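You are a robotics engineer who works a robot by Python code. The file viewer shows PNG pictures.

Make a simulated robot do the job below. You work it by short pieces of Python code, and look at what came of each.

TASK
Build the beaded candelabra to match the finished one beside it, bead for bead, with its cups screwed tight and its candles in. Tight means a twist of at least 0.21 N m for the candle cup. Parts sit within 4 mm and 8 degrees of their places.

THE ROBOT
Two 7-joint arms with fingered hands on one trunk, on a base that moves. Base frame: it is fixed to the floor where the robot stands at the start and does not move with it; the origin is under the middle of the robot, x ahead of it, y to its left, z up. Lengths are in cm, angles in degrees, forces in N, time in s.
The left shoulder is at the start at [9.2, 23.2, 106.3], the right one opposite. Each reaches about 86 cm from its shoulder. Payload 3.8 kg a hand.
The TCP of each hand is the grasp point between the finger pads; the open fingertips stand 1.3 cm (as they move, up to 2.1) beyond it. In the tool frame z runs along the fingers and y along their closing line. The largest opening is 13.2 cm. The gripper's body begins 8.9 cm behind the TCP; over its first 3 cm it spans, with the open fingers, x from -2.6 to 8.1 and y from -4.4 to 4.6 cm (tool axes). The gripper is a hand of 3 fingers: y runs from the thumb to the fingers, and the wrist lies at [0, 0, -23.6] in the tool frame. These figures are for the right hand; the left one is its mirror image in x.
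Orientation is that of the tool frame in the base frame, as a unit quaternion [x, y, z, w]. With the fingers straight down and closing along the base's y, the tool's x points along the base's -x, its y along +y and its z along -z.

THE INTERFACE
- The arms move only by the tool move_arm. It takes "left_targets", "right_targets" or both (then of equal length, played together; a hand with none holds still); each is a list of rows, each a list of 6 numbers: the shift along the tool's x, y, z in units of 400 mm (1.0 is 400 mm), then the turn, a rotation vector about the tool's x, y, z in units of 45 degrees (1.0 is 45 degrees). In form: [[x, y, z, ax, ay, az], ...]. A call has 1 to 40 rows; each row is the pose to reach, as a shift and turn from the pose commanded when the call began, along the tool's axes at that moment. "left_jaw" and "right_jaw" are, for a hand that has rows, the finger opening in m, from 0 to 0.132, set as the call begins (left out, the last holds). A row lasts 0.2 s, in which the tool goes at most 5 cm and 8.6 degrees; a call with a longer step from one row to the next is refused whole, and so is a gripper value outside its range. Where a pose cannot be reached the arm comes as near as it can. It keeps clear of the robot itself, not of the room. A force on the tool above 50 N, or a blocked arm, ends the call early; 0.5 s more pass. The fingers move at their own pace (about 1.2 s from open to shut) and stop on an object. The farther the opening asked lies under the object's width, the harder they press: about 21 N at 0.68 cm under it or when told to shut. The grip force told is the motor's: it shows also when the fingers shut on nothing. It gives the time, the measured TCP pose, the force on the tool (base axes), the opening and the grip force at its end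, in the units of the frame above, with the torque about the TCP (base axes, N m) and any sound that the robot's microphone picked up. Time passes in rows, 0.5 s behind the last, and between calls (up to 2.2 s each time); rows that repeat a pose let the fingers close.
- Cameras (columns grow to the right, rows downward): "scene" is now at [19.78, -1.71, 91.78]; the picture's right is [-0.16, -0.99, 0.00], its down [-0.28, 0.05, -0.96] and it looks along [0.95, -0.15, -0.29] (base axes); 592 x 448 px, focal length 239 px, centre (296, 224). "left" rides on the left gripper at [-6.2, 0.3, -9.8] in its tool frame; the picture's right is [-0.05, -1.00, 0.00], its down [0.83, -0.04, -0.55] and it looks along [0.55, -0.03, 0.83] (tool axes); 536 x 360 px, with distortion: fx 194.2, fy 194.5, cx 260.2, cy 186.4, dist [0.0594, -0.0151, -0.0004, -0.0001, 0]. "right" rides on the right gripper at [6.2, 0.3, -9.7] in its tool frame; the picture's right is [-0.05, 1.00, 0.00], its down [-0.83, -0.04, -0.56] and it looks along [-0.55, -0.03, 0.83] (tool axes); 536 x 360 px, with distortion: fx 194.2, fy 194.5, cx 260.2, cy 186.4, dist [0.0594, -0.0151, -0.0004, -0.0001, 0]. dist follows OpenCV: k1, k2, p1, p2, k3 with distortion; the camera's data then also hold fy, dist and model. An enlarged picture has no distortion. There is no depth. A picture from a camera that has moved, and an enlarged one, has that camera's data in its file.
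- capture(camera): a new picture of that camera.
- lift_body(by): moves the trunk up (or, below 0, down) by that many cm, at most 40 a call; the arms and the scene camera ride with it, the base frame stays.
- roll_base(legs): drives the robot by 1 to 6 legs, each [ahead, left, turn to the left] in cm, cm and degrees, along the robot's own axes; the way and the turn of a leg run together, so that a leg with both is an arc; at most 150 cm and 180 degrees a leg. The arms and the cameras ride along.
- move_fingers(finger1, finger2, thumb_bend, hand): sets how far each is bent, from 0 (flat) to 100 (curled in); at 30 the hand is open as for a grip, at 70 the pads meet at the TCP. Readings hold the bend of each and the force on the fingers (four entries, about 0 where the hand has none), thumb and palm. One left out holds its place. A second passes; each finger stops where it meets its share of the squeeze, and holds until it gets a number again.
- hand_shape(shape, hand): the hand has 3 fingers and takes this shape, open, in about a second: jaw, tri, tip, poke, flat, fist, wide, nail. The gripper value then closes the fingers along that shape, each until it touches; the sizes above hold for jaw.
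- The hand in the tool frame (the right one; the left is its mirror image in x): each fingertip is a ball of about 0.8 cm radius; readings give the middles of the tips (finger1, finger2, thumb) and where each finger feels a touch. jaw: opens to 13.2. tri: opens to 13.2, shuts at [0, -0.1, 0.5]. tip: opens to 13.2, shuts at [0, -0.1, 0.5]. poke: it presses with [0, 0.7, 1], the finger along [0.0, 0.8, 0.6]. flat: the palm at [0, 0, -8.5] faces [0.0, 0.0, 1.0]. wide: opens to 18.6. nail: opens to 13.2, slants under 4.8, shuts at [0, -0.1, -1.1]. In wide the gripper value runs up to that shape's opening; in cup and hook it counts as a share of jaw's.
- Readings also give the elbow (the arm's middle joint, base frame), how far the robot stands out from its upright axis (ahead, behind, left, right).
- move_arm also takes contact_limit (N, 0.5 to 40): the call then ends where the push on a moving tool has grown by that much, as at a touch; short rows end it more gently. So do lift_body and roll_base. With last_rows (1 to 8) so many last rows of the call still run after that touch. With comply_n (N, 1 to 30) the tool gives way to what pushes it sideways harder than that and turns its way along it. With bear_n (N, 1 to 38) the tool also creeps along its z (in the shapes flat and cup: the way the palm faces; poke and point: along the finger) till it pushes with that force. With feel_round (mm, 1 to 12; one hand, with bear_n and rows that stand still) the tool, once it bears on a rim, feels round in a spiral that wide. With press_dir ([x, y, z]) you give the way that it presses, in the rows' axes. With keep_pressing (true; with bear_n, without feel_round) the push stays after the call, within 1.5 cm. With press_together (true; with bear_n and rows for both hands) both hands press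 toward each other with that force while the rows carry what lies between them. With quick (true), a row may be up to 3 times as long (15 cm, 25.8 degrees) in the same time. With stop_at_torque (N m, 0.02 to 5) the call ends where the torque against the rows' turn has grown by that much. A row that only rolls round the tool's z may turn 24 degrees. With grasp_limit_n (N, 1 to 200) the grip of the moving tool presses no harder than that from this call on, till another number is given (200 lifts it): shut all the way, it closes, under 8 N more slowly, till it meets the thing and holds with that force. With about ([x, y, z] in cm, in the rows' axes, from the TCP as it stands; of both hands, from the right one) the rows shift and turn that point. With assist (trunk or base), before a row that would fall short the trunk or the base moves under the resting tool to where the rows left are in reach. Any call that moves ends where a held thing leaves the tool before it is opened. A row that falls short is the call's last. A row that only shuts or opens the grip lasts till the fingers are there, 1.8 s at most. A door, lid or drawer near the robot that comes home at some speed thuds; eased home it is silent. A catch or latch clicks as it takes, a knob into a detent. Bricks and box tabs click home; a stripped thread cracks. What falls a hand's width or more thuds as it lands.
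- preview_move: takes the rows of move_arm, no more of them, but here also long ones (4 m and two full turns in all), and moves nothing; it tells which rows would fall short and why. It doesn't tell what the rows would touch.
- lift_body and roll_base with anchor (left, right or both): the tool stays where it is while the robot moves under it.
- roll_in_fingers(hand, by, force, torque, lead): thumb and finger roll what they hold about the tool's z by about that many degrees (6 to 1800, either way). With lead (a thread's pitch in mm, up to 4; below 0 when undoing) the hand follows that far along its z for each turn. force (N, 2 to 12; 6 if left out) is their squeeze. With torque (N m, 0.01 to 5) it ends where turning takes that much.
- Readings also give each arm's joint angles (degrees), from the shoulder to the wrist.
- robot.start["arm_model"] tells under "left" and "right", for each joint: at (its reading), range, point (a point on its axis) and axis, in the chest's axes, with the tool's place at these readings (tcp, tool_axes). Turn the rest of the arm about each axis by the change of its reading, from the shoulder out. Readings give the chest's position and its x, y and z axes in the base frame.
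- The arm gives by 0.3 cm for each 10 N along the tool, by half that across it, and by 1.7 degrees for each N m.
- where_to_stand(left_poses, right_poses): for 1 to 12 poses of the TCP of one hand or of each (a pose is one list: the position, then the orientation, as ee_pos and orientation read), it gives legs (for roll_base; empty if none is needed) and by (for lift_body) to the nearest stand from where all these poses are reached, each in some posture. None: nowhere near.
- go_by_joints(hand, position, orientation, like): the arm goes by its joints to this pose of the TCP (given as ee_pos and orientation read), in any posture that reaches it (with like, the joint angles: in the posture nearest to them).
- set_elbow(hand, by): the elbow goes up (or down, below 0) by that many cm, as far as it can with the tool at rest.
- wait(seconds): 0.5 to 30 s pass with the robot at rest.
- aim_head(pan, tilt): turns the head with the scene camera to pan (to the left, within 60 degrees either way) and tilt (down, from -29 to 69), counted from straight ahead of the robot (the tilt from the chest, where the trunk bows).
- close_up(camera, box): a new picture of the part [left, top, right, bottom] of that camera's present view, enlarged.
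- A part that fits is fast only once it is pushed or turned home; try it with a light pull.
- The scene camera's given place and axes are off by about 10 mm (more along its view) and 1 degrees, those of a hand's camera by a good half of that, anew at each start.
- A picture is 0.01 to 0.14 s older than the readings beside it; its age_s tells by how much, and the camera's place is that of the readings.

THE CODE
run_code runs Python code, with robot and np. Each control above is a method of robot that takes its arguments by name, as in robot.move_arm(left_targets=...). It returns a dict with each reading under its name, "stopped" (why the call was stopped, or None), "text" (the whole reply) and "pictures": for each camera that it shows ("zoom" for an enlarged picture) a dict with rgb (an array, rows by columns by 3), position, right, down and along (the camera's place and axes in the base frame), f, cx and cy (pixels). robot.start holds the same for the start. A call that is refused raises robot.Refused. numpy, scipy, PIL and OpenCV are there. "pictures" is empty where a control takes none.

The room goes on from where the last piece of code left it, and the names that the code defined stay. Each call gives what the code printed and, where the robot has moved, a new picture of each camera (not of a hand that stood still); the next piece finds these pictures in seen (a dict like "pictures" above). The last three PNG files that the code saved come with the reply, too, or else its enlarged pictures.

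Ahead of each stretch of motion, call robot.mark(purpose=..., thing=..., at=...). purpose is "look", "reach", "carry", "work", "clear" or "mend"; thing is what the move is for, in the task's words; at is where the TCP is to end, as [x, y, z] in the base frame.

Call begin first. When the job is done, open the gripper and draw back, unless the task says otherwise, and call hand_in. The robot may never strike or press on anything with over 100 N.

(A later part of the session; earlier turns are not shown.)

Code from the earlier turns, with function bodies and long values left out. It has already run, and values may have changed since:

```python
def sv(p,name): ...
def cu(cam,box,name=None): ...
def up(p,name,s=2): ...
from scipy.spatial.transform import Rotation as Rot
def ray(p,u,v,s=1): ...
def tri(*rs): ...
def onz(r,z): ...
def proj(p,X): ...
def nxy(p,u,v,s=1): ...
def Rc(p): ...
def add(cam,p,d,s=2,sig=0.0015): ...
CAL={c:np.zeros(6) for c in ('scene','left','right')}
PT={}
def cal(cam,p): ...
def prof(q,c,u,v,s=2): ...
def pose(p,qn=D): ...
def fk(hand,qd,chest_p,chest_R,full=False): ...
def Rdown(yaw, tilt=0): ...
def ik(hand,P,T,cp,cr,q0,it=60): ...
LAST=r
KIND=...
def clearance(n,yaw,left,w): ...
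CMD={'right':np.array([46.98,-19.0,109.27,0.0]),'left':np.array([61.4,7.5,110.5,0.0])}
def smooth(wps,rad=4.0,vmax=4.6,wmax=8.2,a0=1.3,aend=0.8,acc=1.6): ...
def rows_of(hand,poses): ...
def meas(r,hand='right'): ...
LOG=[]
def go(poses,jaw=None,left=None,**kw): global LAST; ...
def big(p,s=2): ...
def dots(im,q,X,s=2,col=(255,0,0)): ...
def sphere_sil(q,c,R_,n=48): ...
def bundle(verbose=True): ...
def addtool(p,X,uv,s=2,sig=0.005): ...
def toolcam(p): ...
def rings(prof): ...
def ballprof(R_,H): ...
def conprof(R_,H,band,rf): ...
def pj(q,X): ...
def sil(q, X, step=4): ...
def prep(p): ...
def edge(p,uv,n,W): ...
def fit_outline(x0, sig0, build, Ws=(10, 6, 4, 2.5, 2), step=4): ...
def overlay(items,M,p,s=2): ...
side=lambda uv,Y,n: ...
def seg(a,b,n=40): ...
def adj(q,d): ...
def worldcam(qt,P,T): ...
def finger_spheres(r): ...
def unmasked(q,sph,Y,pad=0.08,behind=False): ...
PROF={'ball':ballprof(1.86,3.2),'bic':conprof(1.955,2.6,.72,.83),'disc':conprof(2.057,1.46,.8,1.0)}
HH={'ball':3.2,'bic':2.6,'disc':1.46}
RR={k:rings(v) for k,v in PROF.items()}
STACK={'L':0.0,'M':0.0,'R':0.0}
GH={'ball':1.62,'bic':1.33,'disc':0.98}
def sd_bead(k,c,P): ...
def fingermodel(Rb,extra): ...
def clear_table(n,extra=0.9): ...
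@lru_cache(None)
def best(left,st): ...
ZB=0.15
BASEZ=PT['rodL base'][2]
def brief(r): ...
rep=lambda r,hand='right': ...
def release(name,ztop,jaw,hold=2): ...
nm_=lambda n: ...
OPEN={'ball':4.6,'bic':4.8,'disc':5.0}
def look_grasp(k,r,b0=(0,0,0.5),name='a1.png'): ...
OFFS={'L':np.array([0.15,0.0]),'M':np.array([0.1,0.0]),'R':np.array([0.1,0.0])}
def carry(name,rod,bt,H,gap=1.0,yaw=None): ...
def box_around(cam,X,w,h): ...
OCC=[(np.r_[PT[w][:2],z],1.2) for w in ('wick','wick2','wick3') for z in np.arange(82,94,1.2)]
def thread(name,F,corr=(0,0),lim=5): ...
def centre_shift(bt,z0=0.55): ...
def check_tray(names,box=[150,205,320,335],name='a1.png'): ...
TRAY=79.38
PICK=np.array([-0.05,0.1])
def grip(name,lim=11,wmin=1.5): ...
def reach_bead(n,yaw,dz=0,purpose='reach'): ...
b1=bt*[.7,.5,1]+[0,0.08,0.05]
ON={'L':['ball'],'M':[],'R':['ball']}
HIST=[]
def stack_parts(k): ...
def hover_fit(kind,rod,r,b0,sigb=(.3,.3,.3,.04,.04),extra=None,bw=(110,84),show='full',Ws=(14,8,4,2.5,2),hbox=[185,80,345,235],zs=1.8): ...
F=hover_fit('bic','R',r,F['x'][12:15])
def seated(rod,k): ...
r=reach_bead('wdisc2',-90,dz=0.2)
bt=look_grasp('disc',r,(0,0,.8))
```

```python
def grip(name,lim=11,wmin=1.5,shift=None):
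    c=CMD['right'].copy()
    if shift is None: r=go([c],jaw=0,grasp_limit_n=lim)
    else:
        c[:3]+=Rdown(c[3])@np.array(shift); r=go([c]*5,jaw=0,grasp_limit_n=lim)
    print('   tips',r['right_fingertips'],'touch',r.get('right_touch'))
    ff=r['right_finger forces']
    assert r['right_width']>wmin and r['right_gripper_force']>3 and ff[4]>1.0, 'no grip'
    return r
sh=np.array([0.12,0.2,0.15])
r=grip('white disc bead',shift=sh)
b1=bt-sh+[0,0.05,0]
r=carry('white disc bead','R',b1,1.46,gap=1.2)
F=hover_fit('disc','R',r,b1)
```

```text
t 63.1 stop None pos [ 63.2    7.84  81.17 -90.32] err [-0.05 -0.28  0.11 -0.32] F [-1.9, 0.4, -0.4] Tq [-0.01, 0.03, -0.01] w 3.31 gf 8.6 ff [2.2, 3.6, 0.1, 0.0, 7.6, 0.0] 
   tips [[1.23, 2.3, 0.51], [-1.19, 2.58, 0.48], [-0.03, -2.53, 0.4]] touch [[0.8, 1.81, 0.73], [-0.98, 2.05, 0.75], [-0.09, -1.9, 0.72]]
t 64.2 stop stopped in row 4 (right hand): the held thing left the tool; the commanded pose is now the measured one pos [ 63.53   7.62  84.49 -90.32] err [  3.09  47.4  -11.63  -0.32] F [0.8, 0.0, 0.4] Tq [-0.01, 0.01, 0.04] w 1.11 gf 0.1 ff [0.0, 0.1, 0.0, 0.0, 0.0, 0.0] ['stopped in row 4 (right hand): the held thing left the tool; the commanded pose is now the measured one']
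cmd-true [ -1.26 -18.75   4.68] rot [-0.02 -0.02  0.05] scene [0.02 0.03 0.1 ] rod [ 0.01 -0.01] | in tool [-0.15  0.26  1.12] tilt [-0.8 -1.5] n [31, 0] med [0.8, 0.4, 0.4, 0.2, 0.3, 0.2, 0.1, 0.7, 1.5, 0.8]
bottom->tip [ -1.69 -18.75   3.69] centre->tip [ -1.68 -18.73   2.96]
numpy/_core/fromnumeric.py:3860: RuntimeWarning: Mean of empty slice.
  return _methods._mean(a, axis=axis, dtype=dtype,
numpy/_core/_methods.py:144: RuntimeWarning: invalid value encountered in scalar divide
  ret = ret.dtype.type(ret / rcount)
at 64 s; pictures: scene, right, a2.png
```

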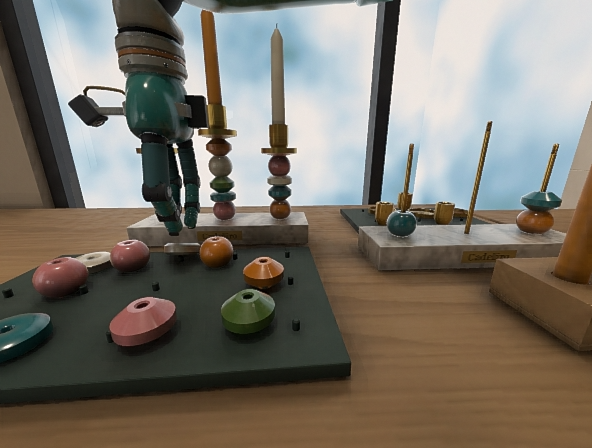

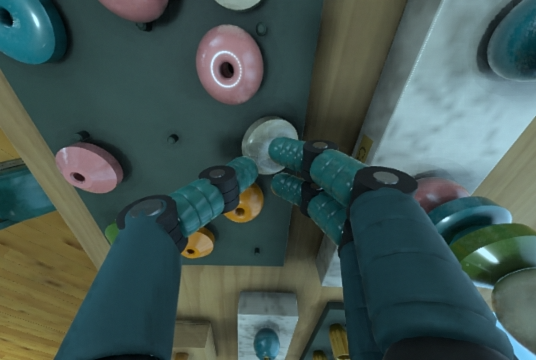

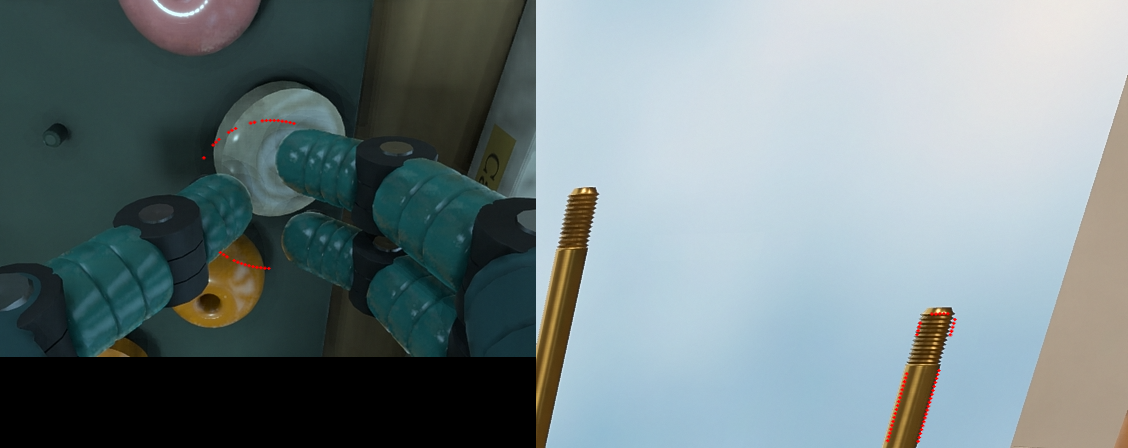

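```python
HIST.pop()
m,_=meas(LAST); CMD['right']=np.r_[m[:3],-90]; print(LAST['text'])
sd=cu('scene',[135,205,235,280]); up(sd,'a1.png',2)
hd=cu('right',[215,95,335,195]); up(hd,'a2.png',2)
```

```text
t: 64.2
left_ee_pos: [48.18, 45.95, 103.05]
left_orientation: [-0.499, 0.867, -0.002, 0.0]
left_force: [-0.5, 0.3, 0.0]
left_torque: [-0.03, 0.04, -0.03]
left_width: 13.2
left_gripper_force: 0.0
left_shape: jaw
left_bend: [30.0, 30.0, 30.0]
left_finger forces: [0.0, 0.1, 0.0, 0.1, 0.0, 0.0]
left_fingertips: [[-1.29, 7.39, 0.47], [1.27, 7.4, 0.49], [0.01, -7.44, 0.36]]
left_joint angles: [131.3, 124.3, -73.5, 114.4, -65.0, 112.7, -5.8]
left_elbow: [22.6, 54.61, 114.08]
right_ee_pos: [63.53, 7.62, 84.49]
right_orientation: [0.709, 0.705, 0.0, 0.0]
right_force: [0.8, 0.0, 0.4]
right_torque: [-0.01, 0.01, 0.04]
right_width: 1.11
right_gripper_force: 0.1
right_shape: jaw
right_bend: [67.0, 66.0, 67.0]
right_finger forces: [0.0, 0.1, 0.0, 0.0, 0.0, 0.0]
right_fingertips: [[1.25, 1.34, 0.53], [-1.21, 1.44, 0.54], [-0.04, -1.36, 0.44]]
right_joint angles: [125.6, 28.8, -82.3, 84.3, 98.8, -84.8, 82.2]
right_elbow: [56.35, -21.73, 110.38]
right joints allow a turn about the tool's z of: [90.0, -250.0]
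trunk travel left (down, up): [-35.2, 12.9]
robot x, y, heading: [15.04, 0.02, -0.2]
stands out: [54.0, 28.0, 61.8, 30.2]
chest position: [19.58, -0.01, 105.13]
chest axes: [[0.8753, -0.0036, -0.4835], [0.0039, 1.0, -0.0004], [0.4835, -0.0015, 0.8753]]
head pan, tilt: [-9.1, 16.7]
stopped in row 4 (right hand): the held thing left the tool; the commanded pose is now the measured one
at 64 s; pictures: a1.png, a2.png
```

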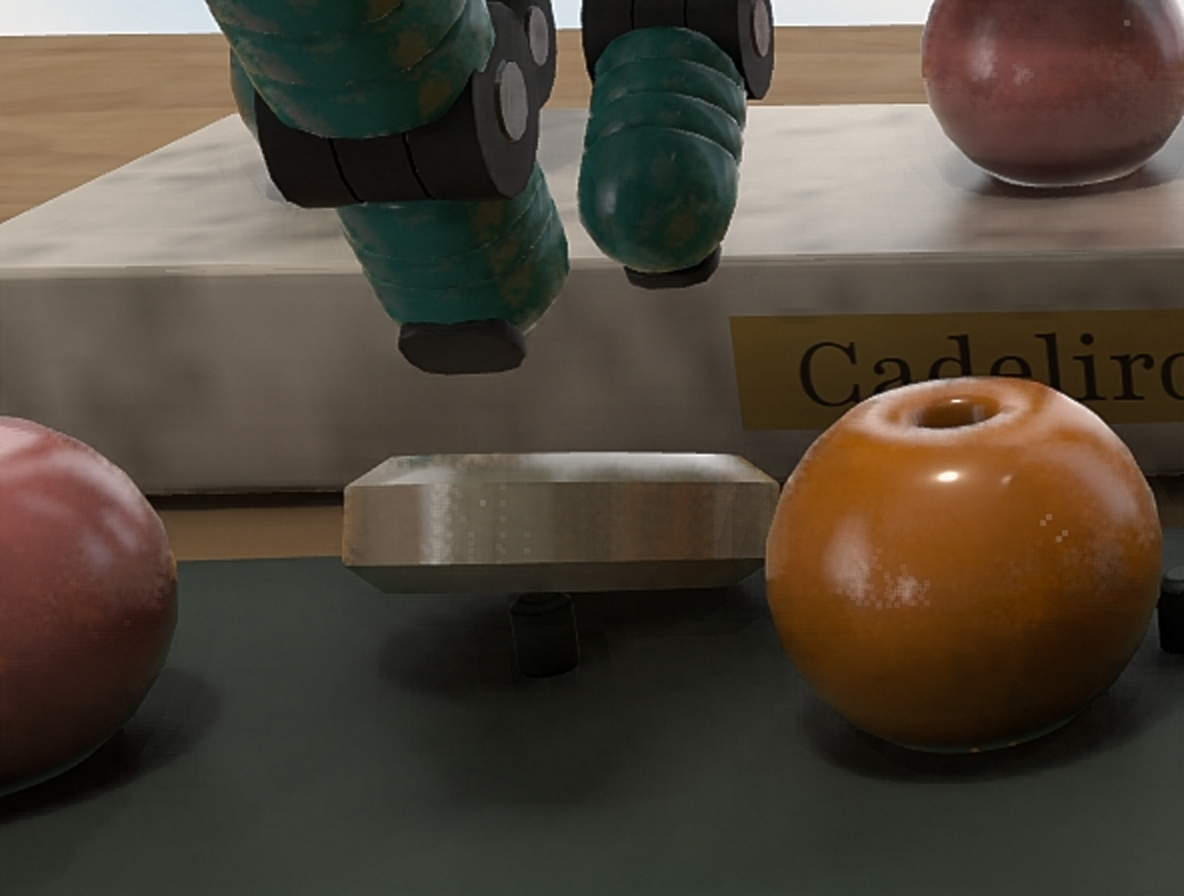

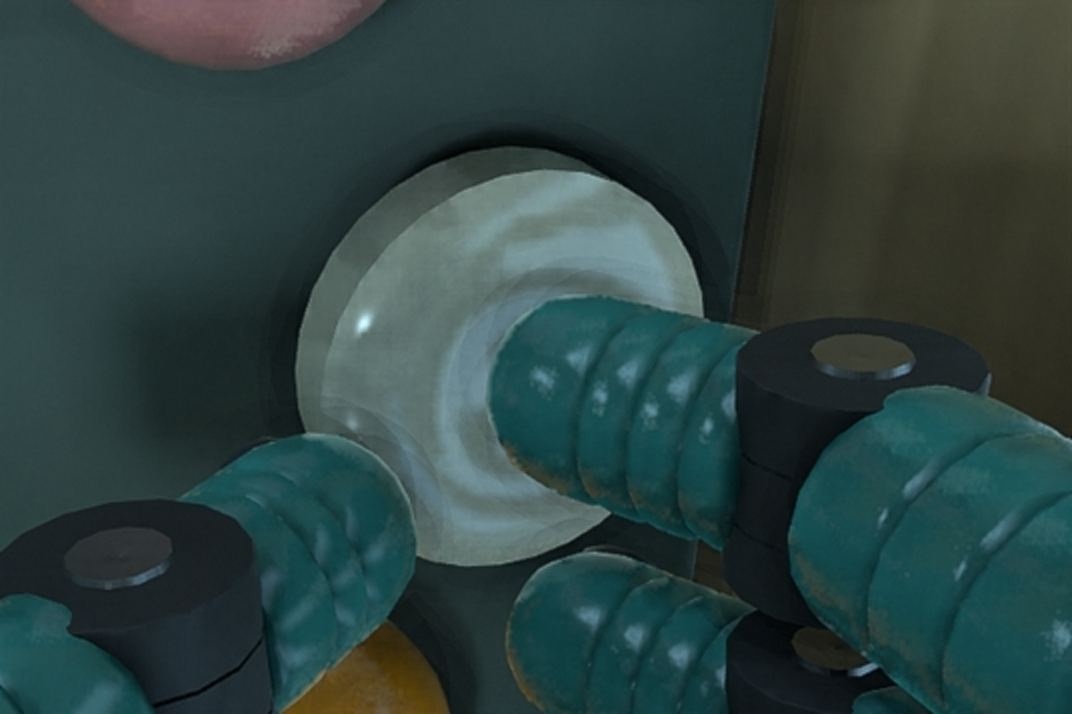

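```python
r=LAST
P0=np.array(r['right_ee_pos']); T0=Rot.from_quat(r['right_orientation']).as_matrix(); fs=finger_spheres(r); tp=np.array(r['right_fingertips'])
qs=cal('scene',sd); qt=toolcam(hd)
def ballsph(n): return (np.r_[PT[n][:2],TRAY+1.6],1.86)
SP=rings([(.8*np.cos(a),.8*np.sin(a)) for a in np.linspace(-1.5,1.5,15)])
def bd(x):
    P=P0+x[5:8]; qh=worldcam(qt,P,T0); sph=[(P+T0@c,R_) for c,R_ in fs]; Rb=Rot.from_rotvec([x[3],x[4],0]).as_matrix(); X=RR['disc']@Rb.T+x[:3]
    q2=adj(qs,np.r_[x[8:11],0,0,0])
    up_=rings([(2.057,.4)]); up_=np.vstack([up_,up_[:1]])@Rb.T+x[:3]
    return [(hd,qh,X,lambda uv,Y,n:unmasked(qh,sph,Y),'hull'),(sd,q2,X,lambda uv,Y,n:unmasked(q2,[ballsph('oball2')],Y,0),'hull'),(hd,qh,up_,lambda uv,Y,n:unmasked(qh,sph,Y),'line'),
      (sd,q2,RR['ball']+ballsph('oball2')[0],None,'hull'),(sd,q2,RR['ball']+ballsph('pball2')[0],None,'hull'),(hd,qh,RR['ball']+ballsph('pball2')[0],None,'hull'),
      (sd,q2,SP+P0+T0@tp[1]+x[11:14],lambda uv,Y,n:n[:,1]>-0.1,'hull')]
x,M,rs=fit_outline(np.r_[63.9,7.9,80.6,0,.38,np.zeros(9)],np.r_[.5,.5,.5,.2,.2,[.15]*3,[.08]*3,.02,.2,.2],bd,Ws=(25,14,8,4,2))
print(x.round(2),np.degrees(x[3:5]),[round(float(np.median(np.abs(a))),2) for a in rs if len(a)])
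sv(np.hstack([np.pad(overlay(bd(x),M,hd,1),((0,91),(0,0),(0,0))),overlay(bd(x),M,sd,1)]),'a1.png'); XD=x.copy()
# fingertips against the bicone in the last hover picture
Fh=HIST[-1]; sc=Fh['pics'][3]; qz=adj(cal('scene',sc),Fh['x'][6:12]); im=big(sc)
for t_ in [[1.13,2.2,.47],[-1.18,2.59,.47],[0,-2.42,.45]]: dots(im,qz,sphere_sil(qz,Fh['P']+Fh['T']@t_,.8))
sv(im[150:650,400:],'a2.png')
print(PT['bt BR'],PT['bt BL'])
```

```text
[ 6.392e+01  7.820e+00  8.064e+01  4.000e-02  3.800e-01 -2.500e-01
  3.000e-02 -2.700e-01  1.500e-01  7.000e-02 -9.000e-02 -0.000e+00
  3.100e-01 -6.000e-02] [ 2.34559826 21.88258815] [0.12, 0.93, 0.13, 0.98, 0.51, 0.19, 0.48]
[65.09343874 -8.68706528 79.33157087] [67.61940718 24.06814015 79.32391722]
at 64 s; pictures: a1.png, a2.png
```

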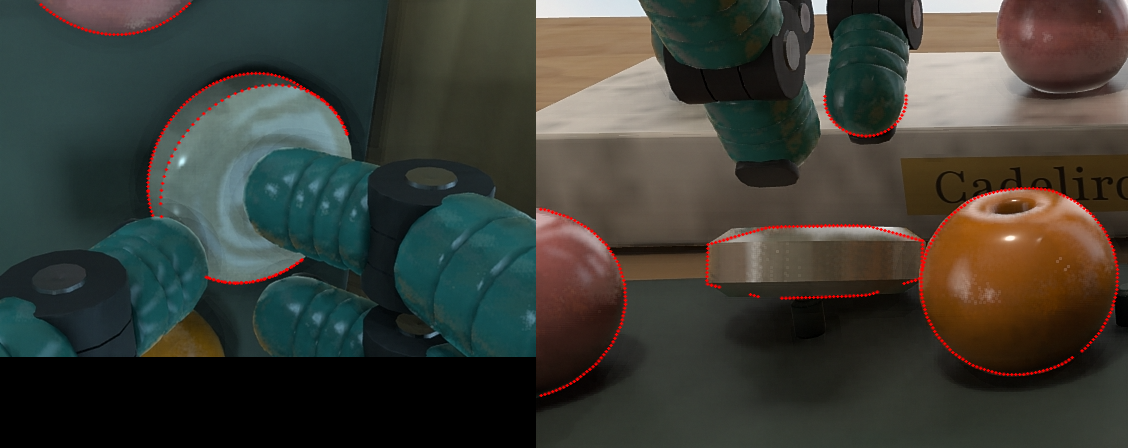

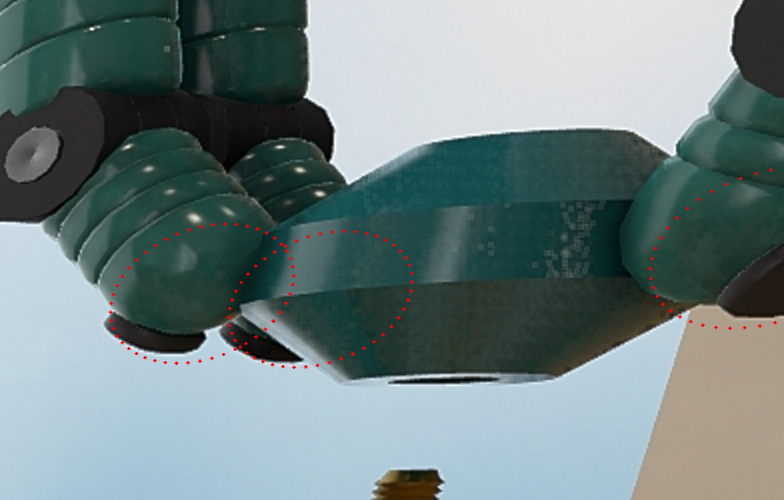

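```python
CAL['right'][2]+=0.29; ZB=-0.03
PROF['disc']=[(1.0,-.73),(1.62,-.66),(2.057,-.35),(2.057,.35),(1.62,.66),(1.0,.73)]; RR['disc']=rings(PROF['disc'])
RC={'T':None}   # commanded rotation if it is not the plain vertical one
def rows_of(hand,poses):
    c=CMD[hand]; T=Rdown(c[3]) if (RC['T'] is None or hand!='right') else RC['T']; out=[]
    for p in poses:
        rv=np.array([0,0,-(p[3]-c[3])/45.])
        if RC['T'] is not None and hand=='right' and abs(p[3]-c[3])<170: rv=np.degrees(Rot.from_matrix(T.T@Rdown(p[3])).as_rotvec())/45
        out.append(list(map(float,np.r_[T.T@(p[:3]-c[:3])/40,rv])))
    return out
def resync(r):
    m,T=meas(r); CMD['right']=m.copy(); RC['T']=T
class Stop(Exception): pass
def go(poses,jaw=None,ok_stop=False,**kw):
    global LAST
    a=dict(right_targets=rows_of('right',poses))
    if jaw is not None: a['right_jaw']=jaw/100
    r=robot.move_arm(**a,**kw); LAST=r
    CMD['right']=np.array(poses[-1],float); RC['T']=None
    LOG.append((r['t'],CMD['right'].copy(),meas(r),r['stopped'])); brief(r)
    if r['stopped'] is not None:
        resync(r)
        if not ok_stop: raise Stop(r['stopped'])
    return r
resync(LAST)
c=CMD['right'].copy()
robot.mark(purpose='mend',thing='white disc bead',at=[63.5,7.95,81.0])
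P=np.array([[c[0],c[1]+.1,c[2],-90],[63.5,7.95,84.3,-90],[63.5,7.95,83.6,-90],[63.5,7.95,82.4,-90],[63.5,7.95,81.5,-90],[63.5,7.95,81.05,-90]])
r=go(P,jaw=5.9,contact_limit=3,ok_stop=True); print(r['right_fingertips'])
hd=cu('right',[185,105,345,245]); qt=toolcam(hd); fs=finger_spheres(r); T0=Rot.from_quat(r['right_orientation']).as_matrix()
def bd(x):
    Rb=T0.T@Rot.from_rotvec([x[3],x[4],0]).as_matrix(); up_=rings([(2.057,.35)]); up_=np.vstack([up_,up_[:1]])@Rb.T+x[:3]
    return [(hd,qt,RR['disc']@Rb.T+x[:3],lambda uv,Y,n:unmasked(qt,fs,Y),'hull'),(hd,qt,up_,lambda uv,Y,n:unmasked(qt,fs,Y),'line')]
x,M,rs=fit_outline(np.r_[0,.4,.45,.04,.38],np.r_[.3,.3,.1,.03,.03],bd,Ws=(14,8,4,2)); print(x.round(2))
sd=cu('scene',[135,205,235,280])
sv(np.hstack([np.pad(overlay(bd(x),M,hd,1),((0,91),(0,0),(0,0))),sd['rgb']]),'a1.png')
```

```text
t 66.5 stop None pos [ 63.34   7.94  80.98 -90.32] err [-0.16 -0.01 -0.07 -0.32] F [-0.5, -0.6, -0.3] Tq [-0.02, 0.0, 0.01] w 5.84 gf 0.1 ff [0.1, 0.1, 0.1, 0.0, 0.1, 0.0] 
[[1.15, 3.68, 0.54], [-1.21, 3.71, 0.56], [0.01, -3.91, 0.38]]
[-0.21  0.57  0.49  0.09  0.19]
at 67 s; pictures: scene, right, a1.png
```

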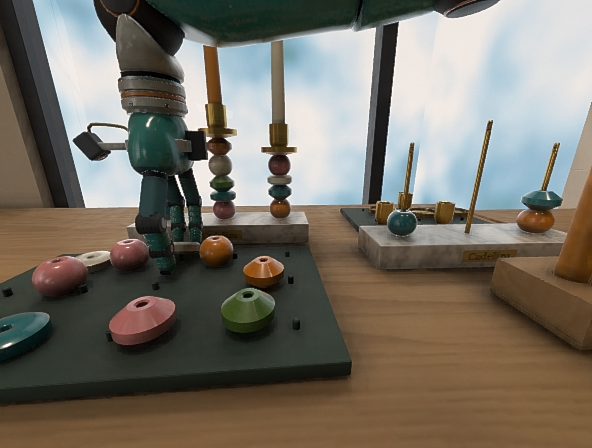

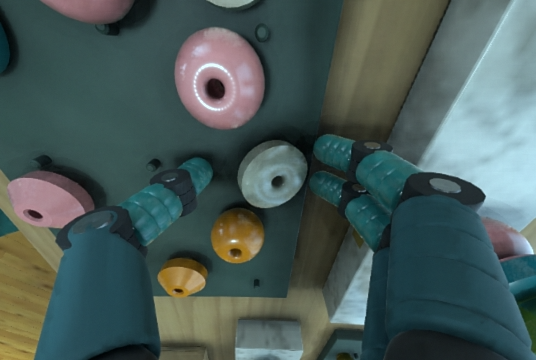

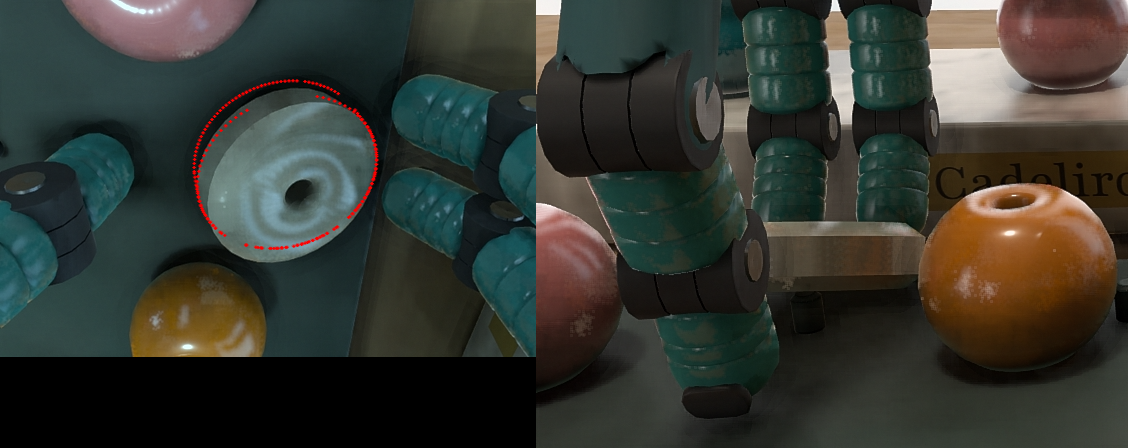

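```python
qs=cal('scene',sd); P0=np.array(r['right_ee_pos'])
x,M,rs=fit_outline(np.r_[-.5,.65,.3,.04,.38],np.r_[.3,.3,.2,.03,.03],bd,Ws=(14,10,8,4,2,2)); print(x.round(2),[round(float(np.median(np.abs(a))),2) for a in rs])
it=bd(x); a_=overlay(it,M,hd,2)
# hand pose from the neighbours
def bd2(y):
    qh=worldcam(qt,P0+y,T0); return [(hd,qh,RR['ball']+ballsph(n)[0],None,'hull') for n in ('oball2','pball2')]
y,M2,rs=fit_outline(np.zeros(3),np.r_[.3,.3,.1],bd2,Ws=(14,8,4,2)); print('true tcp',(P0+y).round(2),[round(float(np.median(np.abs(a))),2) for a in rs],'disc',(P0+y+T0@x[:3]).round(2),'old place',PT['wdisc2'])
sv(a_,'a1.png')
im=big(sd); dots(im,qs,[np.r_[PT['wdisc2'][:2],TRAY],np.r_[PT['wdisc2'][:2],TRAY+.8]]); dots(im,qs,[ballsph('oball2')[0]+[0,0,1.6]]); sv(im[300:,300:],'a2.png')
```

```text
[-0.34  0.65  0.26  0.05  0.38] [0.22, 0.14]
true tcp [63.32  8.25 81.18] [0.69, 0.42] disc [63.97  7.91 80.92] old place [63.09561294  7.89915616 80.87469417]
at 67 s; pictures: a1.png, a2.png
```

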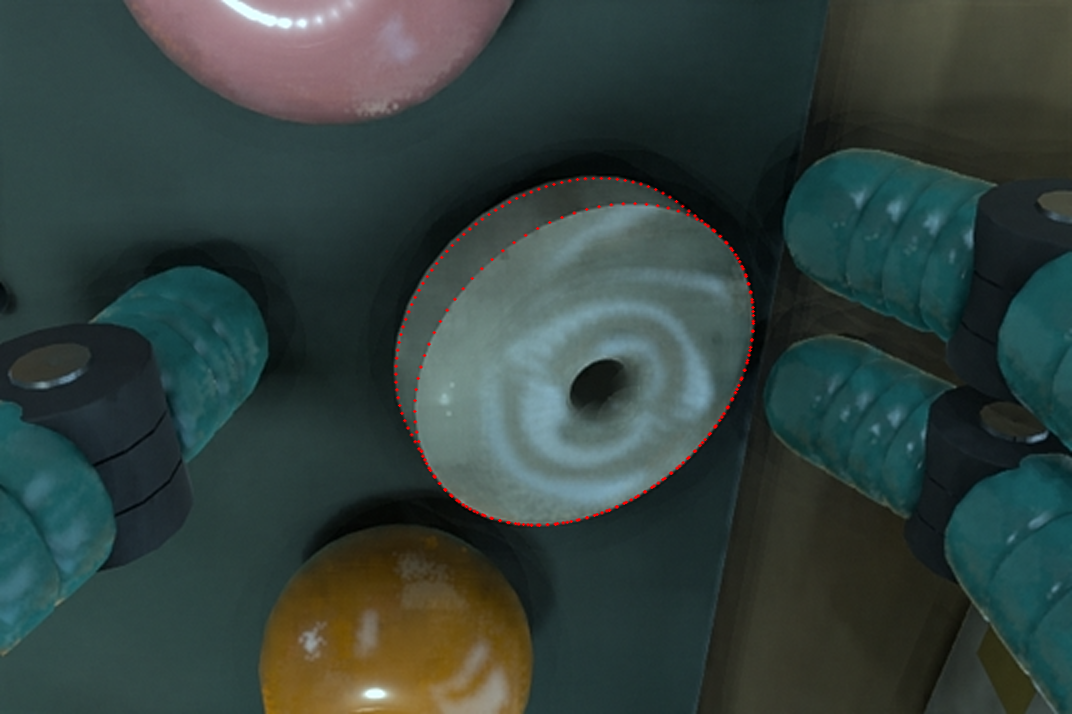

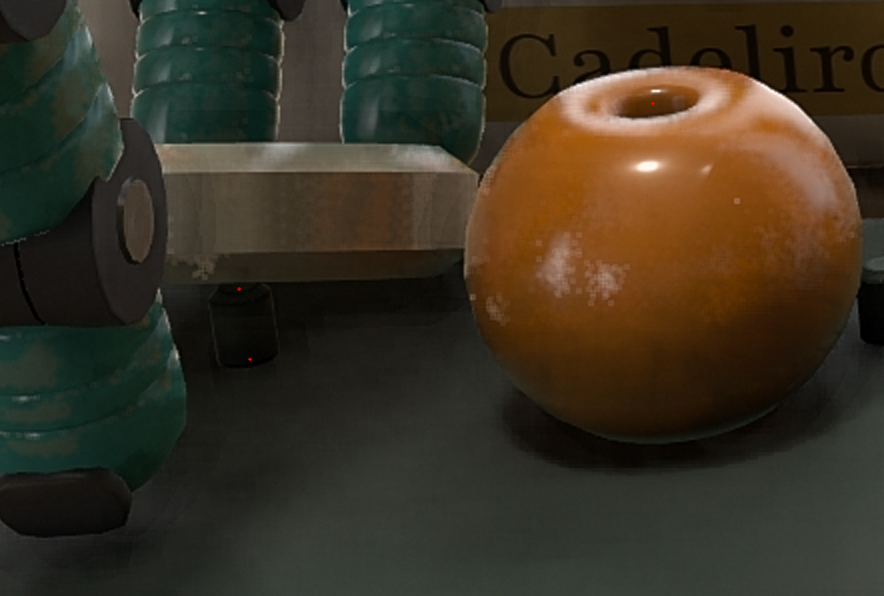

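```python
c=CMD['right'].copy()
P=np.array([c+[-dx,-min(.3,.15*(i+1)),-.05,0] for i,dx in enumerate([.05,.2,.4,.6,.8,.95,1.1,1.22,1.3])])
robot.mark(purpose='mend',thing='white disc bead',at=list(P[-1,:3]))
r=go(P,contact_limit=4,ok_stop=True); print(r.get('right_touch'))
hd=cu('right',[185,105,345,245]); sd=cu('scene',[135,205,235,280])
sv(np.hstack([np.pad(hd['rgb'],((0,91),(0,0),(0,0))),sd['rgb']]),'a1.png')
```

```text
t 68.6 stop None pos [ 62.05   7.67  80.93 -90.32] err [-0.15  0.02 -0.07 -0.32] F [0.0, -0.1, 0.3] Tq [-0.01, 0.04, -0.02] w 5.87 gf 0.0 ff [0.0, 0.0, 0.0, 0.0, 0.0, 0.1] 
None
at 69 s; pictures: scene, right, a1.png
```

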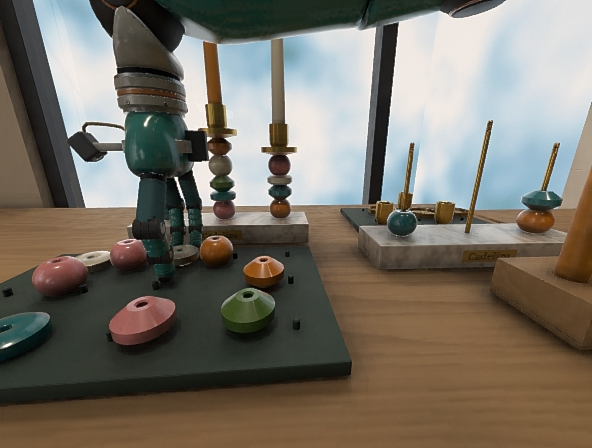

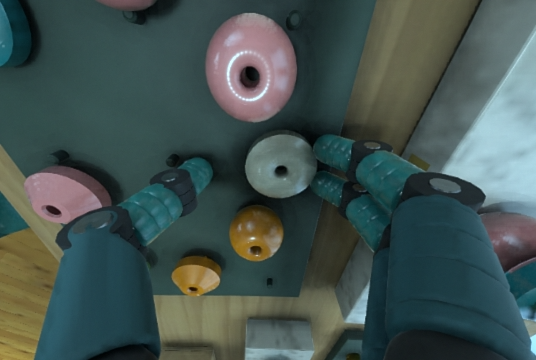

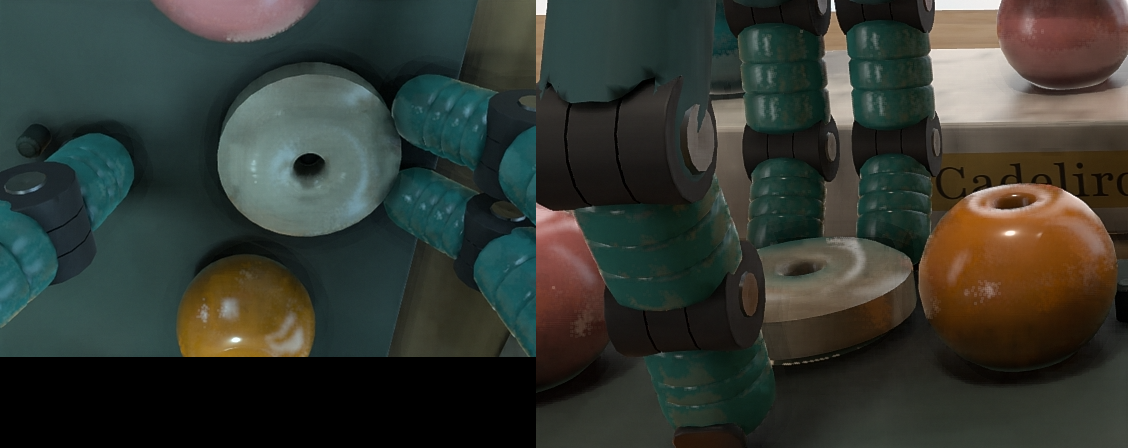

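```python
bt=look_grasp('disc',r,(-.05,1.1,.85))
c=CMD['right'].copy(); s_=Rdown(-90)@np.r_[bt[:2],0]
P=np.array([c+np.r_[s_[:2]*f,dz,0] for f,dz in ((.4,0),(.8,0),(1,-.05),(1,-.15),(1,-.25),(1,-.35),(1,-.45))])
robot.mark(purpose='mend',thing='white disc bead',at=list(P[-1,:3]))
r=go(P,contact_limit=2.5,ok_stop=True); print(r.get('right_touch'))
bt=look_grasp('disc',r,(0,0,.65))
```

```text
in tool [0.07 1.1  0.7 ] 119 0.16
t 70.4 stop stopped in row 6 (right hand): the force on the tool changed by as much as was asked; the commanded pose now lies on the row's line, as far along as the tool got pos [ 63.09   7.67  80.85 -90.32] err [-0.21 -0.05  0.3  -0.32] F [-0.5, -0.5, -0.1] Tq [-0.02, -0.02, 0.03] w 5.87 gf 0.0 ff [0.1, 0.0, 0.1, 0.1, 0.4, 0.1] ["stopped in row 6 (right hand): the force on the tool changed by as much as was asked; the commanded pose now lies on the row's line, as far along as the tool got"]
[None, None, [-0.1, -4.37, 1.4]]
in tool [0.08 0.02 0.59] 142 0.18
at 70 s; pictures: scene, right, a1.png
```

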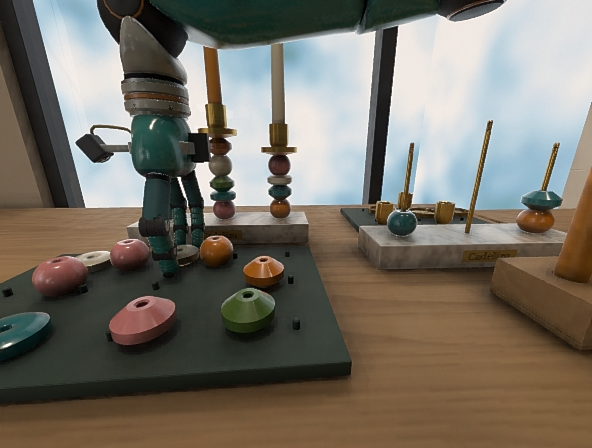

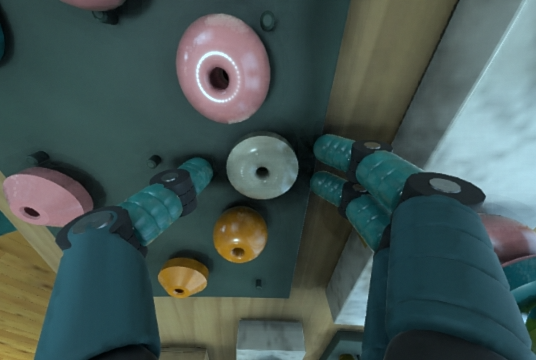

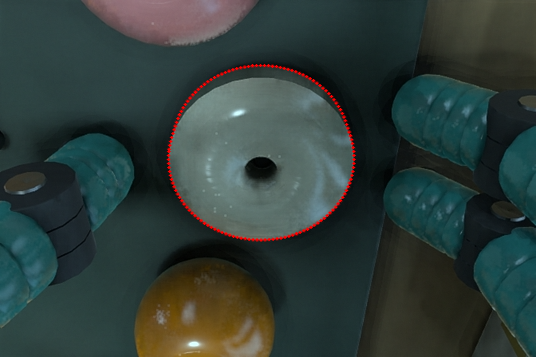

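```python
import re
def go(poses,jaw=None,ok_stop=False,**kw):
    global LAST
    a=dict(right_targets=rows_of('right',poses)); c0=CMD['right'].copy(); e0=meas(LAST)[0]-c0
    if jaw is not None: a['right_jaw']=jaw/100
    r=robot.move_arm(**a,**kw); LAST=r
    CMD['right']=np.array(poses[-1],float); RC['T']=None
    if r['stopped'] is not None:
        if "row's line" in r['stopped']:
            i=int(re.search(r'row (\d+)',r['stopped']).group(1))-1; A=np.array(([c0]+list(poses))[i]); B=np.array(poses[i]); CMD['right']=B.copy(); m=meas(r)[0]-np.r_[0.5*e0[:3],e0[3]]
            w=np.array([1,1,1,.1]); dd=(B-A)*w
            if dd@dd>1e-6: CMD['right']=A+(B-A)*(((m-A)*w)@dd)/(dd@dd)
        else: resync(r)
    LOG.append((r['t'],CMD['right'].copy(),meas(r),r['stopped'])); brief(r)
    if r['stopped'] is not None and not ok_stop: raise Stop(r['stopped'])
    return r
def brief(r):
    m,T=meas(r); s=f"t {r['t']} pos {m.round(2)} err {(m-CMD['right']).round(2)} F {r['right_force']} Tq {r['right_torque']} w {r['right_width']} gf {r['right_gripper_force']} ff {r['right_finger forces']}"
    ex=[l for l in r['text'].split('\n') if not l.startswith(('left','right','t:','trunk travel','robot x','stands out','chest ','head pan'))]
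    print(s,ex if ex else '')
CMD['right']=np.r_[P[-1,:2],80.9,-90]; RC['T']=None
robot.mark(purpose='reach',thing='white disc bead',at=list(CMD['right'][:3]))
c=CMD['right']+[0,0,.08,0]
r=go([c]*7,jaw=0,grasp_limit_n=11); print(r['right_fingertips'],r.get('right_touch'))
def check_touch(r,tol=0.17):
    t_=r.get('right_touch'); assert t_ and all(a is not None for a in t_),'touch missing'
    dz=np.array(t_)[:,2]-np.array(r['right_fingertips'])[:,2]; assert dz.mean()<tol, f'touch low {dz}'
    assert r['right_finger forces'][4]>2
check_touch(r)
b1=np.array([0.05,0.08,0.7])
r=carry('white disc bead','R',b1,1.46,gap=1.2)
F=hover_fit('disc','R',r,b1)
```

```text
t 72.3 pos [ 62.98   7.68  80.93 -90.32] err [-0.32 -0.04 -0.05 -0.32] F [-1.4, -0.9, 0.7] Tq [0.01, 0.01, -0.01] w 3.54 gf 11.1 ff [1.5, 6.5, 0.1, 0.0, 9.8, 0.0] 
[[1.26, 2.68, 0.44], [-1.26, 2.55, 0.51], [0.0, -2.44, 0.33]] [[0.73, 2.06, 0.37], [-0.93, 2.14, 0.49], [-0.13, -1.77, 0.39]]
t 75.9 pos [ 60.16 -39.75  95.38 -90.32] err [-0.29  0.04 -0.51 -0.32] F [0.2, 0.6, -0.8] Tq [0.0, 0.01, 0.0] w 3.46 gf 10.6 ff [2.4, 6.8, 0.0, 0.0, 9.0, 0.0] 
cmd-true [ 0.32 -0.32  0.24] rot [ 0.01 -0.03  0.01] scene [0.02 0.02 0.02] rod [ 0.04 -0.04] | in tool [0.13 0.25 0.61] tilt [-0.6 -0. ] n [84, 35] med [0.2, 0.7, 0.5, 2.0, 0.1, 0.1, 0.5, 0.2, 0.7, 0.4, 0.4, 1.0, 1.1]
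bottom->tip [-0.07 -0.6  -1.02] centre->tip [-0.06 -0.59 -1.75]
at 76 s; pictures: scene, right, a2.png
```

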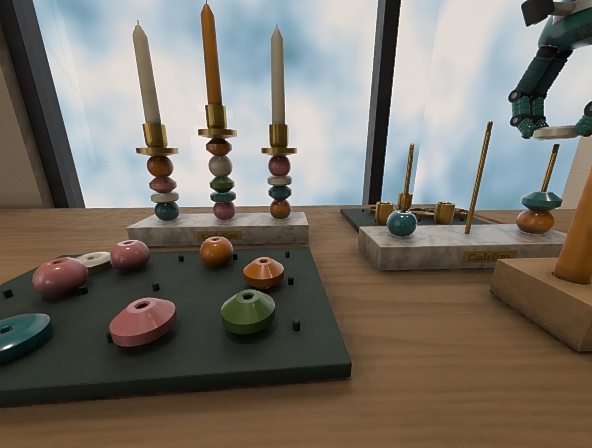

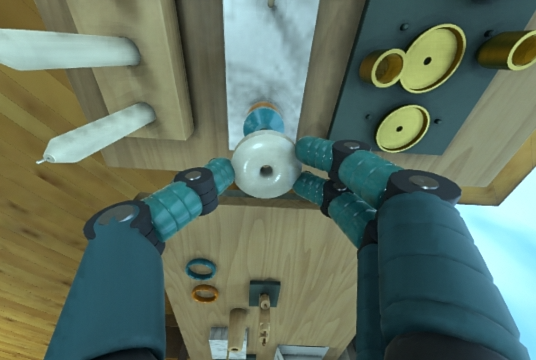

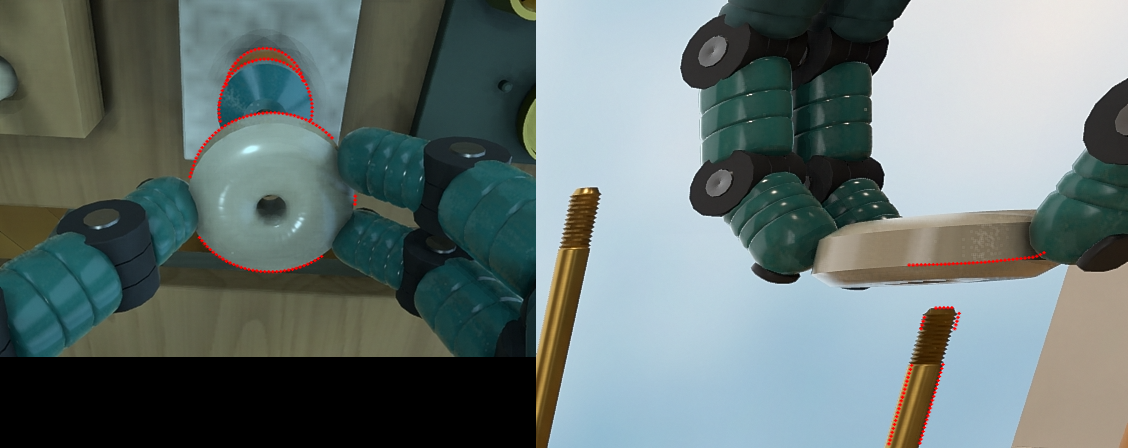

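```python
HIST.pop()
def finger_spheres(r):
    out=[]
    for i,t_ in enumerate(np.array(r['right_fingertips'])):
        ch=((0,0,.82),(.55,-.5,.88),(1.1,-1.0,.92),(1.7,-1.5,1.3),(2.1,-2.6,1.15),(2.5,-3.7,1.15),(2.9,-4.9,1.5),(2.5,-6.5,1.4),(2.0,-8,1.4)) if i<2 else ((0,0,.88),(.4,-.6,.92),(.8,-1.2,1.0),(1.2,-1.85,1.45),(2.0,-2.9,1.25),(2.8,-4,1.25),(3.6,-5.1,1.7),(3.1,-6.6,1.6),(2.5,-8,1.6))
        s=1 if i<2 else -1
        for dy,dz,R_ in ch: out.append((t_+[0,s*dy,dz],R_))
        out.append((t_+[0,s*.5,.65],.5))
    return out
def hover_fit(kind,rod,r,b0,sigb=(.3,.3,.2,.04,.04),extra=None,bw=(110,84),Ws=(12,7,4,2.5,2),hbox=[185,80,345,235],zs=1.8,starts=(0,-.3,.3),keepS=None,keepH=None):
    P0=np.array(r['right_ee_pos']); T0=Rot.from_quat(r['right_orientation']).as_matrix(); fs=finger_spheres(r)
    hw=cu('right',[100,20,420,260]); hc=cu('right',hbox); sw=cu('scene',[365,80,590,250]); sc=cu('scene',box_around('scene',PT['rod%s top'%rod]+[0,0,zs],*bw))
    qtw,qtc=toolcam(hw),toolcam(hc); qsw,qsc=cal('scene',sw),cal('scene',sc)
    C=[PT[k] for k in ('base FL','base BL','base FR')]; C.append(C[1]+C[2]-C[0])
    Lr={k:PT['rod%s top'%k][2]-BASEZ for k in 'LMR'}
    rods={k:rings([(.262,min(STACK[k]+.4,Lr[k]-1.4)),(.262,Lr[k]-1.3)])+np.r_[PT['rod%s top'%k][:2],BASEZ] for k in 'LMR'}
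    tips={k:rings([(.27,-.5),(.27,-.13),(.19,0)])+PT['rod%s top'%k] for k in 'LMR'}
    st=[(np.r_[PT['rod%s top'%k][:2],BASEZ+h],2.95 if h>Lr[k]-2.5 else 2.15) for k in 'LMR' for h in np.arange(1,STACK[k]-0.5,1.0)]+OCC
    Rmax=np.linalg.norm(RR[kind],axis=1).max(); segs=[seg(C[a],C[b],30 if (a,b) in((0,1),(2,3)) else 80) for a,b in ((0,1),(0,2),(1,3),(2,3))]
    sp_=stack_parts(rod); rm={k2:np.linalg.norm(RR[k2],axis=1).max()-.1 for k2,_ in sp_}
    def pose(x):
        T=Rot.from_rotvec(x[3:6]).as_matrix()@T0; P=P0+x[:3]
        return P,T,P+T@x[12:15],T@Rot.from_rotvec([x[15],x[16],0]).as_matrix()@np.diag([-1,1,-1])
    def build(x):
        P,T,B,Rb=pose(x); qh=worldcam(qtw,P,T); qc=worldcam(qtc,P,T); qs=adj(qsw,x[6:12]); qz=adj(qsc,x[6:12]); X=RR[kind]@Rb.T+B; e=np.r_[x[17:19],0]
        sph=[(P+T@c,R_) for c,R_ in fs]; own=sph+[(B,Rmax)]
        it=[(hc,qc,X,lambda uv,Y,n:unmasked(qc,sph,Y),'hull'),(sc,qz,X,lambda uv,Y,n:unmasked(qz,sph,Y,0.03),'hull')]
        it.append((sc,qz,tips[rod]+e,lambda uv,Y,n:(n[:,1]<-0.8)|((np.abs(n[:,0])>0.9)),'hull'))
        if STACK[rod]<Lr[rod]-2: it.append((sc,qz,rods[rod]+e,lambda uv,Y,n:(np.abs(n[:,0])>0.9),'hull'))
        for k in 'LMR':
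            if k==rod: continue
            if STACK[k]<Lr[k]-0.2: it.append((sw,qs,tips[k],lambda uv,Y,n:n[:,1]<-0.8,'hull'))
            if STACK[k]<Lr[k]-2: it.append((sw,qs,rods[k],lambda uv,Y,n:(np.abs(n[:,0])>0.9)&(Y[:,2]>84),'hull'))
        if STACK[rod]<7: it.append((hc,qc,rods[rod]+e,lambda uv,Y,n:(np.abs(n[:,0])>0.95)&unmasked(qc,own,Y,0),'hull'))
        for j,(kd,zc) in enumerate(sp_):
            c=np.r_[PT['rod%s top'%rod][:2],zc]+e; ab=[(np.r_[c[:2],z2],rm[k2]) for k2,z2 in sp_[j+1:]]
            if j==0 or j==len(sp_)-1: it.append((hc,qc,RR[kd]+c,lambda uv,Y,n,ab=ab:(n[:,1]<0.3)&unmasked(qc,own+ab,Y,0),'hull'))
            if j==len(sp_)-1: it.append((sc,qz,RR[kd]+c,lambda uv,Y,n:(np.abs(n[:,0])>0.4)&(Y[:,2]>87),'hull'))
        for sg_ in segs: it.append((hw,qh,sg_,lambda uv,Y,n:unmasked(qh,own+st,Y,.1),'line'))
        if extra: it+=extra(B,Rb,hc,qc,sc,qz,sph,hw,qh,sw,qs,own)
        return it
    sg=np.r_[[.2]*3,[.002]*3,[.08]*3,[.0015]*3,sigb,.06,.06]; best_=None
    for dz in starts:
        x0=np.r_[np.zeros(12),b0,0,0,0,0]; x0[:3]=[0,.08,dz]; x0[6:9]=[.02,.02,.02]
        x,M,rs=fit_outline(x0,sg,build,Ws=Ws); sco=sum((np.abs(a)<0.8).sum()*(3 if i==1 else 1) for i,a in enumerate(rs))
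        if best_ is None or sco>best_[0]: best_=(sco,x,M,rs)
    _,x,M,rs=best_
    P,T,B,Rb=pose(x); it=build(x); tip=PT['rod%s top'%rod]+np.r_[x[17:19],0]
    bot=B-Rb[:,2]*HH[kind]/2; d=tip-bot
    print('cmd-true',(CMD['right'][:3]-P).round(2),'true-read',x[:3].round(2),'rot',np.degrees(x[3:6]).round(2),'rod',x[17:19].round(2),'| in tool',x[12:15].round(2),'tilt',np.degrees(Rb[:2,2]).round(1),'n',[len(a) for a in rs][:2],'med',[round(float(np.median(np.abs(a))),1) for a in rs if len(a)])
    print('bottom->tip',d.round(2),'centre->tip',(tip-B).round(2))
    a_,b_=overlay(it,M,hc,1),overlay(it,M,sc,1)
    im=np.zeros((448,536+592,3),np.uint8); im[:357,:536]=a_; im[:448,536:]=b_; sv(im,'a2.png')
    F=dict(x=x,P=P-np.r_[x[17:19],0],T=T,B=B,Rb=Rb,d=d,dc=tip-B,kind=kind,rod=rod,pics=(hw,hc,sw,sc),med=[float(np.median(np.abs(a))) if len(a) else 9 for a in rs[:2]],n=[len(a) for a in rs[:2]],cmd=CMD['right'].copy())
    HIST.append(F); return F
F=hover_fit('disc','R',r,[.1,.25,.65])
```

```text
cmd-true [ 0.34 -0.28  0.62] true-read [-0.06  0.24 -0.12] rot [ 0.06 -0.06 -0.03] rod [0.01 0.01] | in tool [0.11 0.24 0.66] tilt [-0.1  0. ] n [89, 109] med [0.3, 0.6, 1.0, 0.2, 0.1, 0.1, 0.3, 0.2, 0.6, 0.2, 0.2, 0.3, 0.5]
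bottom->tip [-0.06 -0.49 -0.59] centre->tip [-0.06 -0.49 -1.32]
at 76 s; pictures: a2.png
```

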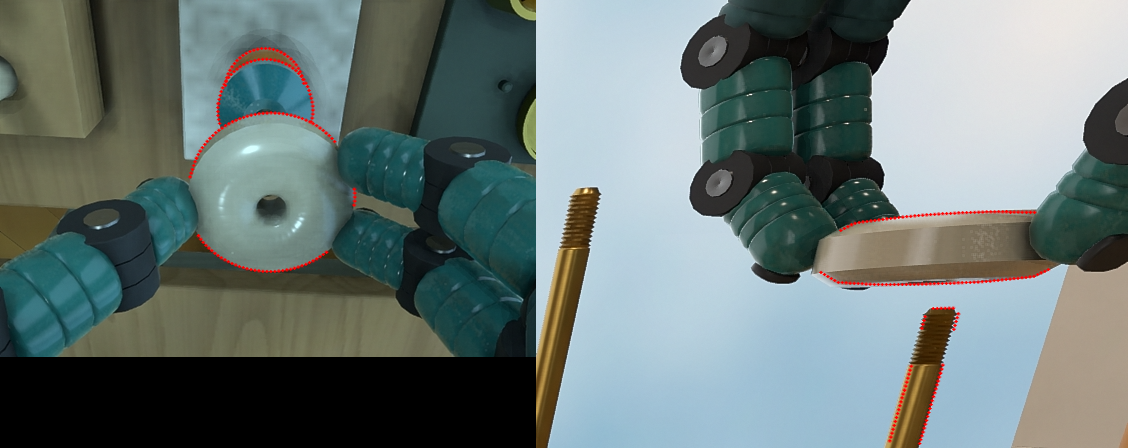

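```python
for t_,c_,(m_,T_),s_ in LOG: print(t_,c_.round(1),(m_-c_).round(2),np.degrees(T_[:2,2]).round(2),'S' if s_ else '')
```

```text
4.9 [ 57.1  21.5  87.5 -60. ] [ 0.12 -0.27 -0.13 -0.  ] [ 0.24 -0.27] 
7.7 [ 57.3  21.7  81.7 -60. ] [ 0.06 -0.1   0.06  0.1 ] [ 0.14 -0.21] 
9.0 [ 57.3  21.7  81.7 -60. ] [ 0.09 -0.12  0.07 -0.  ] [ 0.2  -0.11] 
12.4 [ 62.3 -20.9  97.6 -45. ] [-0.23 -0.05  0.15 -0.43] [-0.09 -0.21] 
17.7 [ 62.5 -21.   85.4 -45. ] [-0.13 -0.14 -0.01 -0.43] [-0.34 -0.23] 
20.4 [ 62.5 -21.   96.5 -45. ] [ 0.05 -0.05  0.17 -0.28] [-0.04 -0.11] 
23.0 [ 56.5   8.4  81.6 -95. ] [ 0.06 -0.09  0.22 -0.19] [0. 0.] 
24.6 [ 56.5   8.4  81.6 -95. ] [ 0.1  -0.18  0.23 -0.11] [0. 0.] 
28.2 [ 60.4 -39.9  96.6 -90. ] [-0.13 -0.23 -0.08 -0.32] [-0.08  0.24] 
33.3 [ 60.5 -39.8  85.5 -90. ] [-0.3  -0.1   0.06 -0.4 ] [0.16 0.16] 
35.9 [ 60.5 -39.8  98.5 -90. ] [-0.19  0.02  0.1  -0.4 ] [0.16 0.32] 
39.3 [ 62.1  -5.2  81.3 -90. ] [ 0.1  -0.21  0.11 -0.4 ] [0.08 0.08] 
40.0 [ 61.9  -5.1  81.3 -90. ] [ 0.17 -0.24  0.19 -0.4 ] [0.08 0.08] 
43.2 [ 60.5 -39.8  96.3 -90. ] [-0.11 -0.28 -0.22 -0.32] [-0.08  0.08] 
46.3 [ 62.   -5.1  81.4 -90. ] [ 0.02 -0.01 -0.1  -0.49] [0. 0.] 
47.6 [ 62.   -5.1  81.4 -90. ] [ 0.02 -0.02 -0.05 -0.49] [0. 0.] 
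50.8 [ 60.4 -39.7  96.  -90. ] [-0.14 -0.32  0.27 -0.32] [-0.16 -0.16] 
55.3 [ 60.4 -39.6  86.4 -90. ] [-0.09 -0.27 -0.03 -0.32] [0. 0.] 
58.0 [ 60.4 -39.6  98.5 -90. ] [-0.33  0.12 -0.08 -0.32] [0.   0.16] 
61.6 [ 63.    8.   81.2 -90. ] [-0.14 -0.37  0.05 -0.32] [0. 0.] 
63.1 [ 63.2   8.1  81.1 -90. ] [-0.05 -0.28  0.11 -0.32] [-0.08 -0.08] 
64.2 [ 60.4 -39.8  96.1 -90. ] [  3.09  47.4  -11.63  -0.32] [0. 0.] S
66.5 [ 63.5   8.   81.  -90. ] [-0.16 -0.01 -0.07 -0.32] [0. 0.] 
68.6 [ 62.2   7.6  81.  -90. ] [-0.15  0.02 -0.07 -0.32] [0. 0.] 
70.4 [ 63.3   7.7  80.6 -90. ] [-0.21 -0.05  0.3  -0.32] [-0.08  0.08] S
72.3 [ 63.3   7.7  81.  -90. ] [-0.32 -0.04 -0.05 -0.32] [0.08 0.08] 
75.9 [ 60.4 -39.8  95.9 -90. ] [-0.29  0.04 -0.51 -0.32] [0.   0.16]
at 76 s; pictures: none, as the robot has not moved
```

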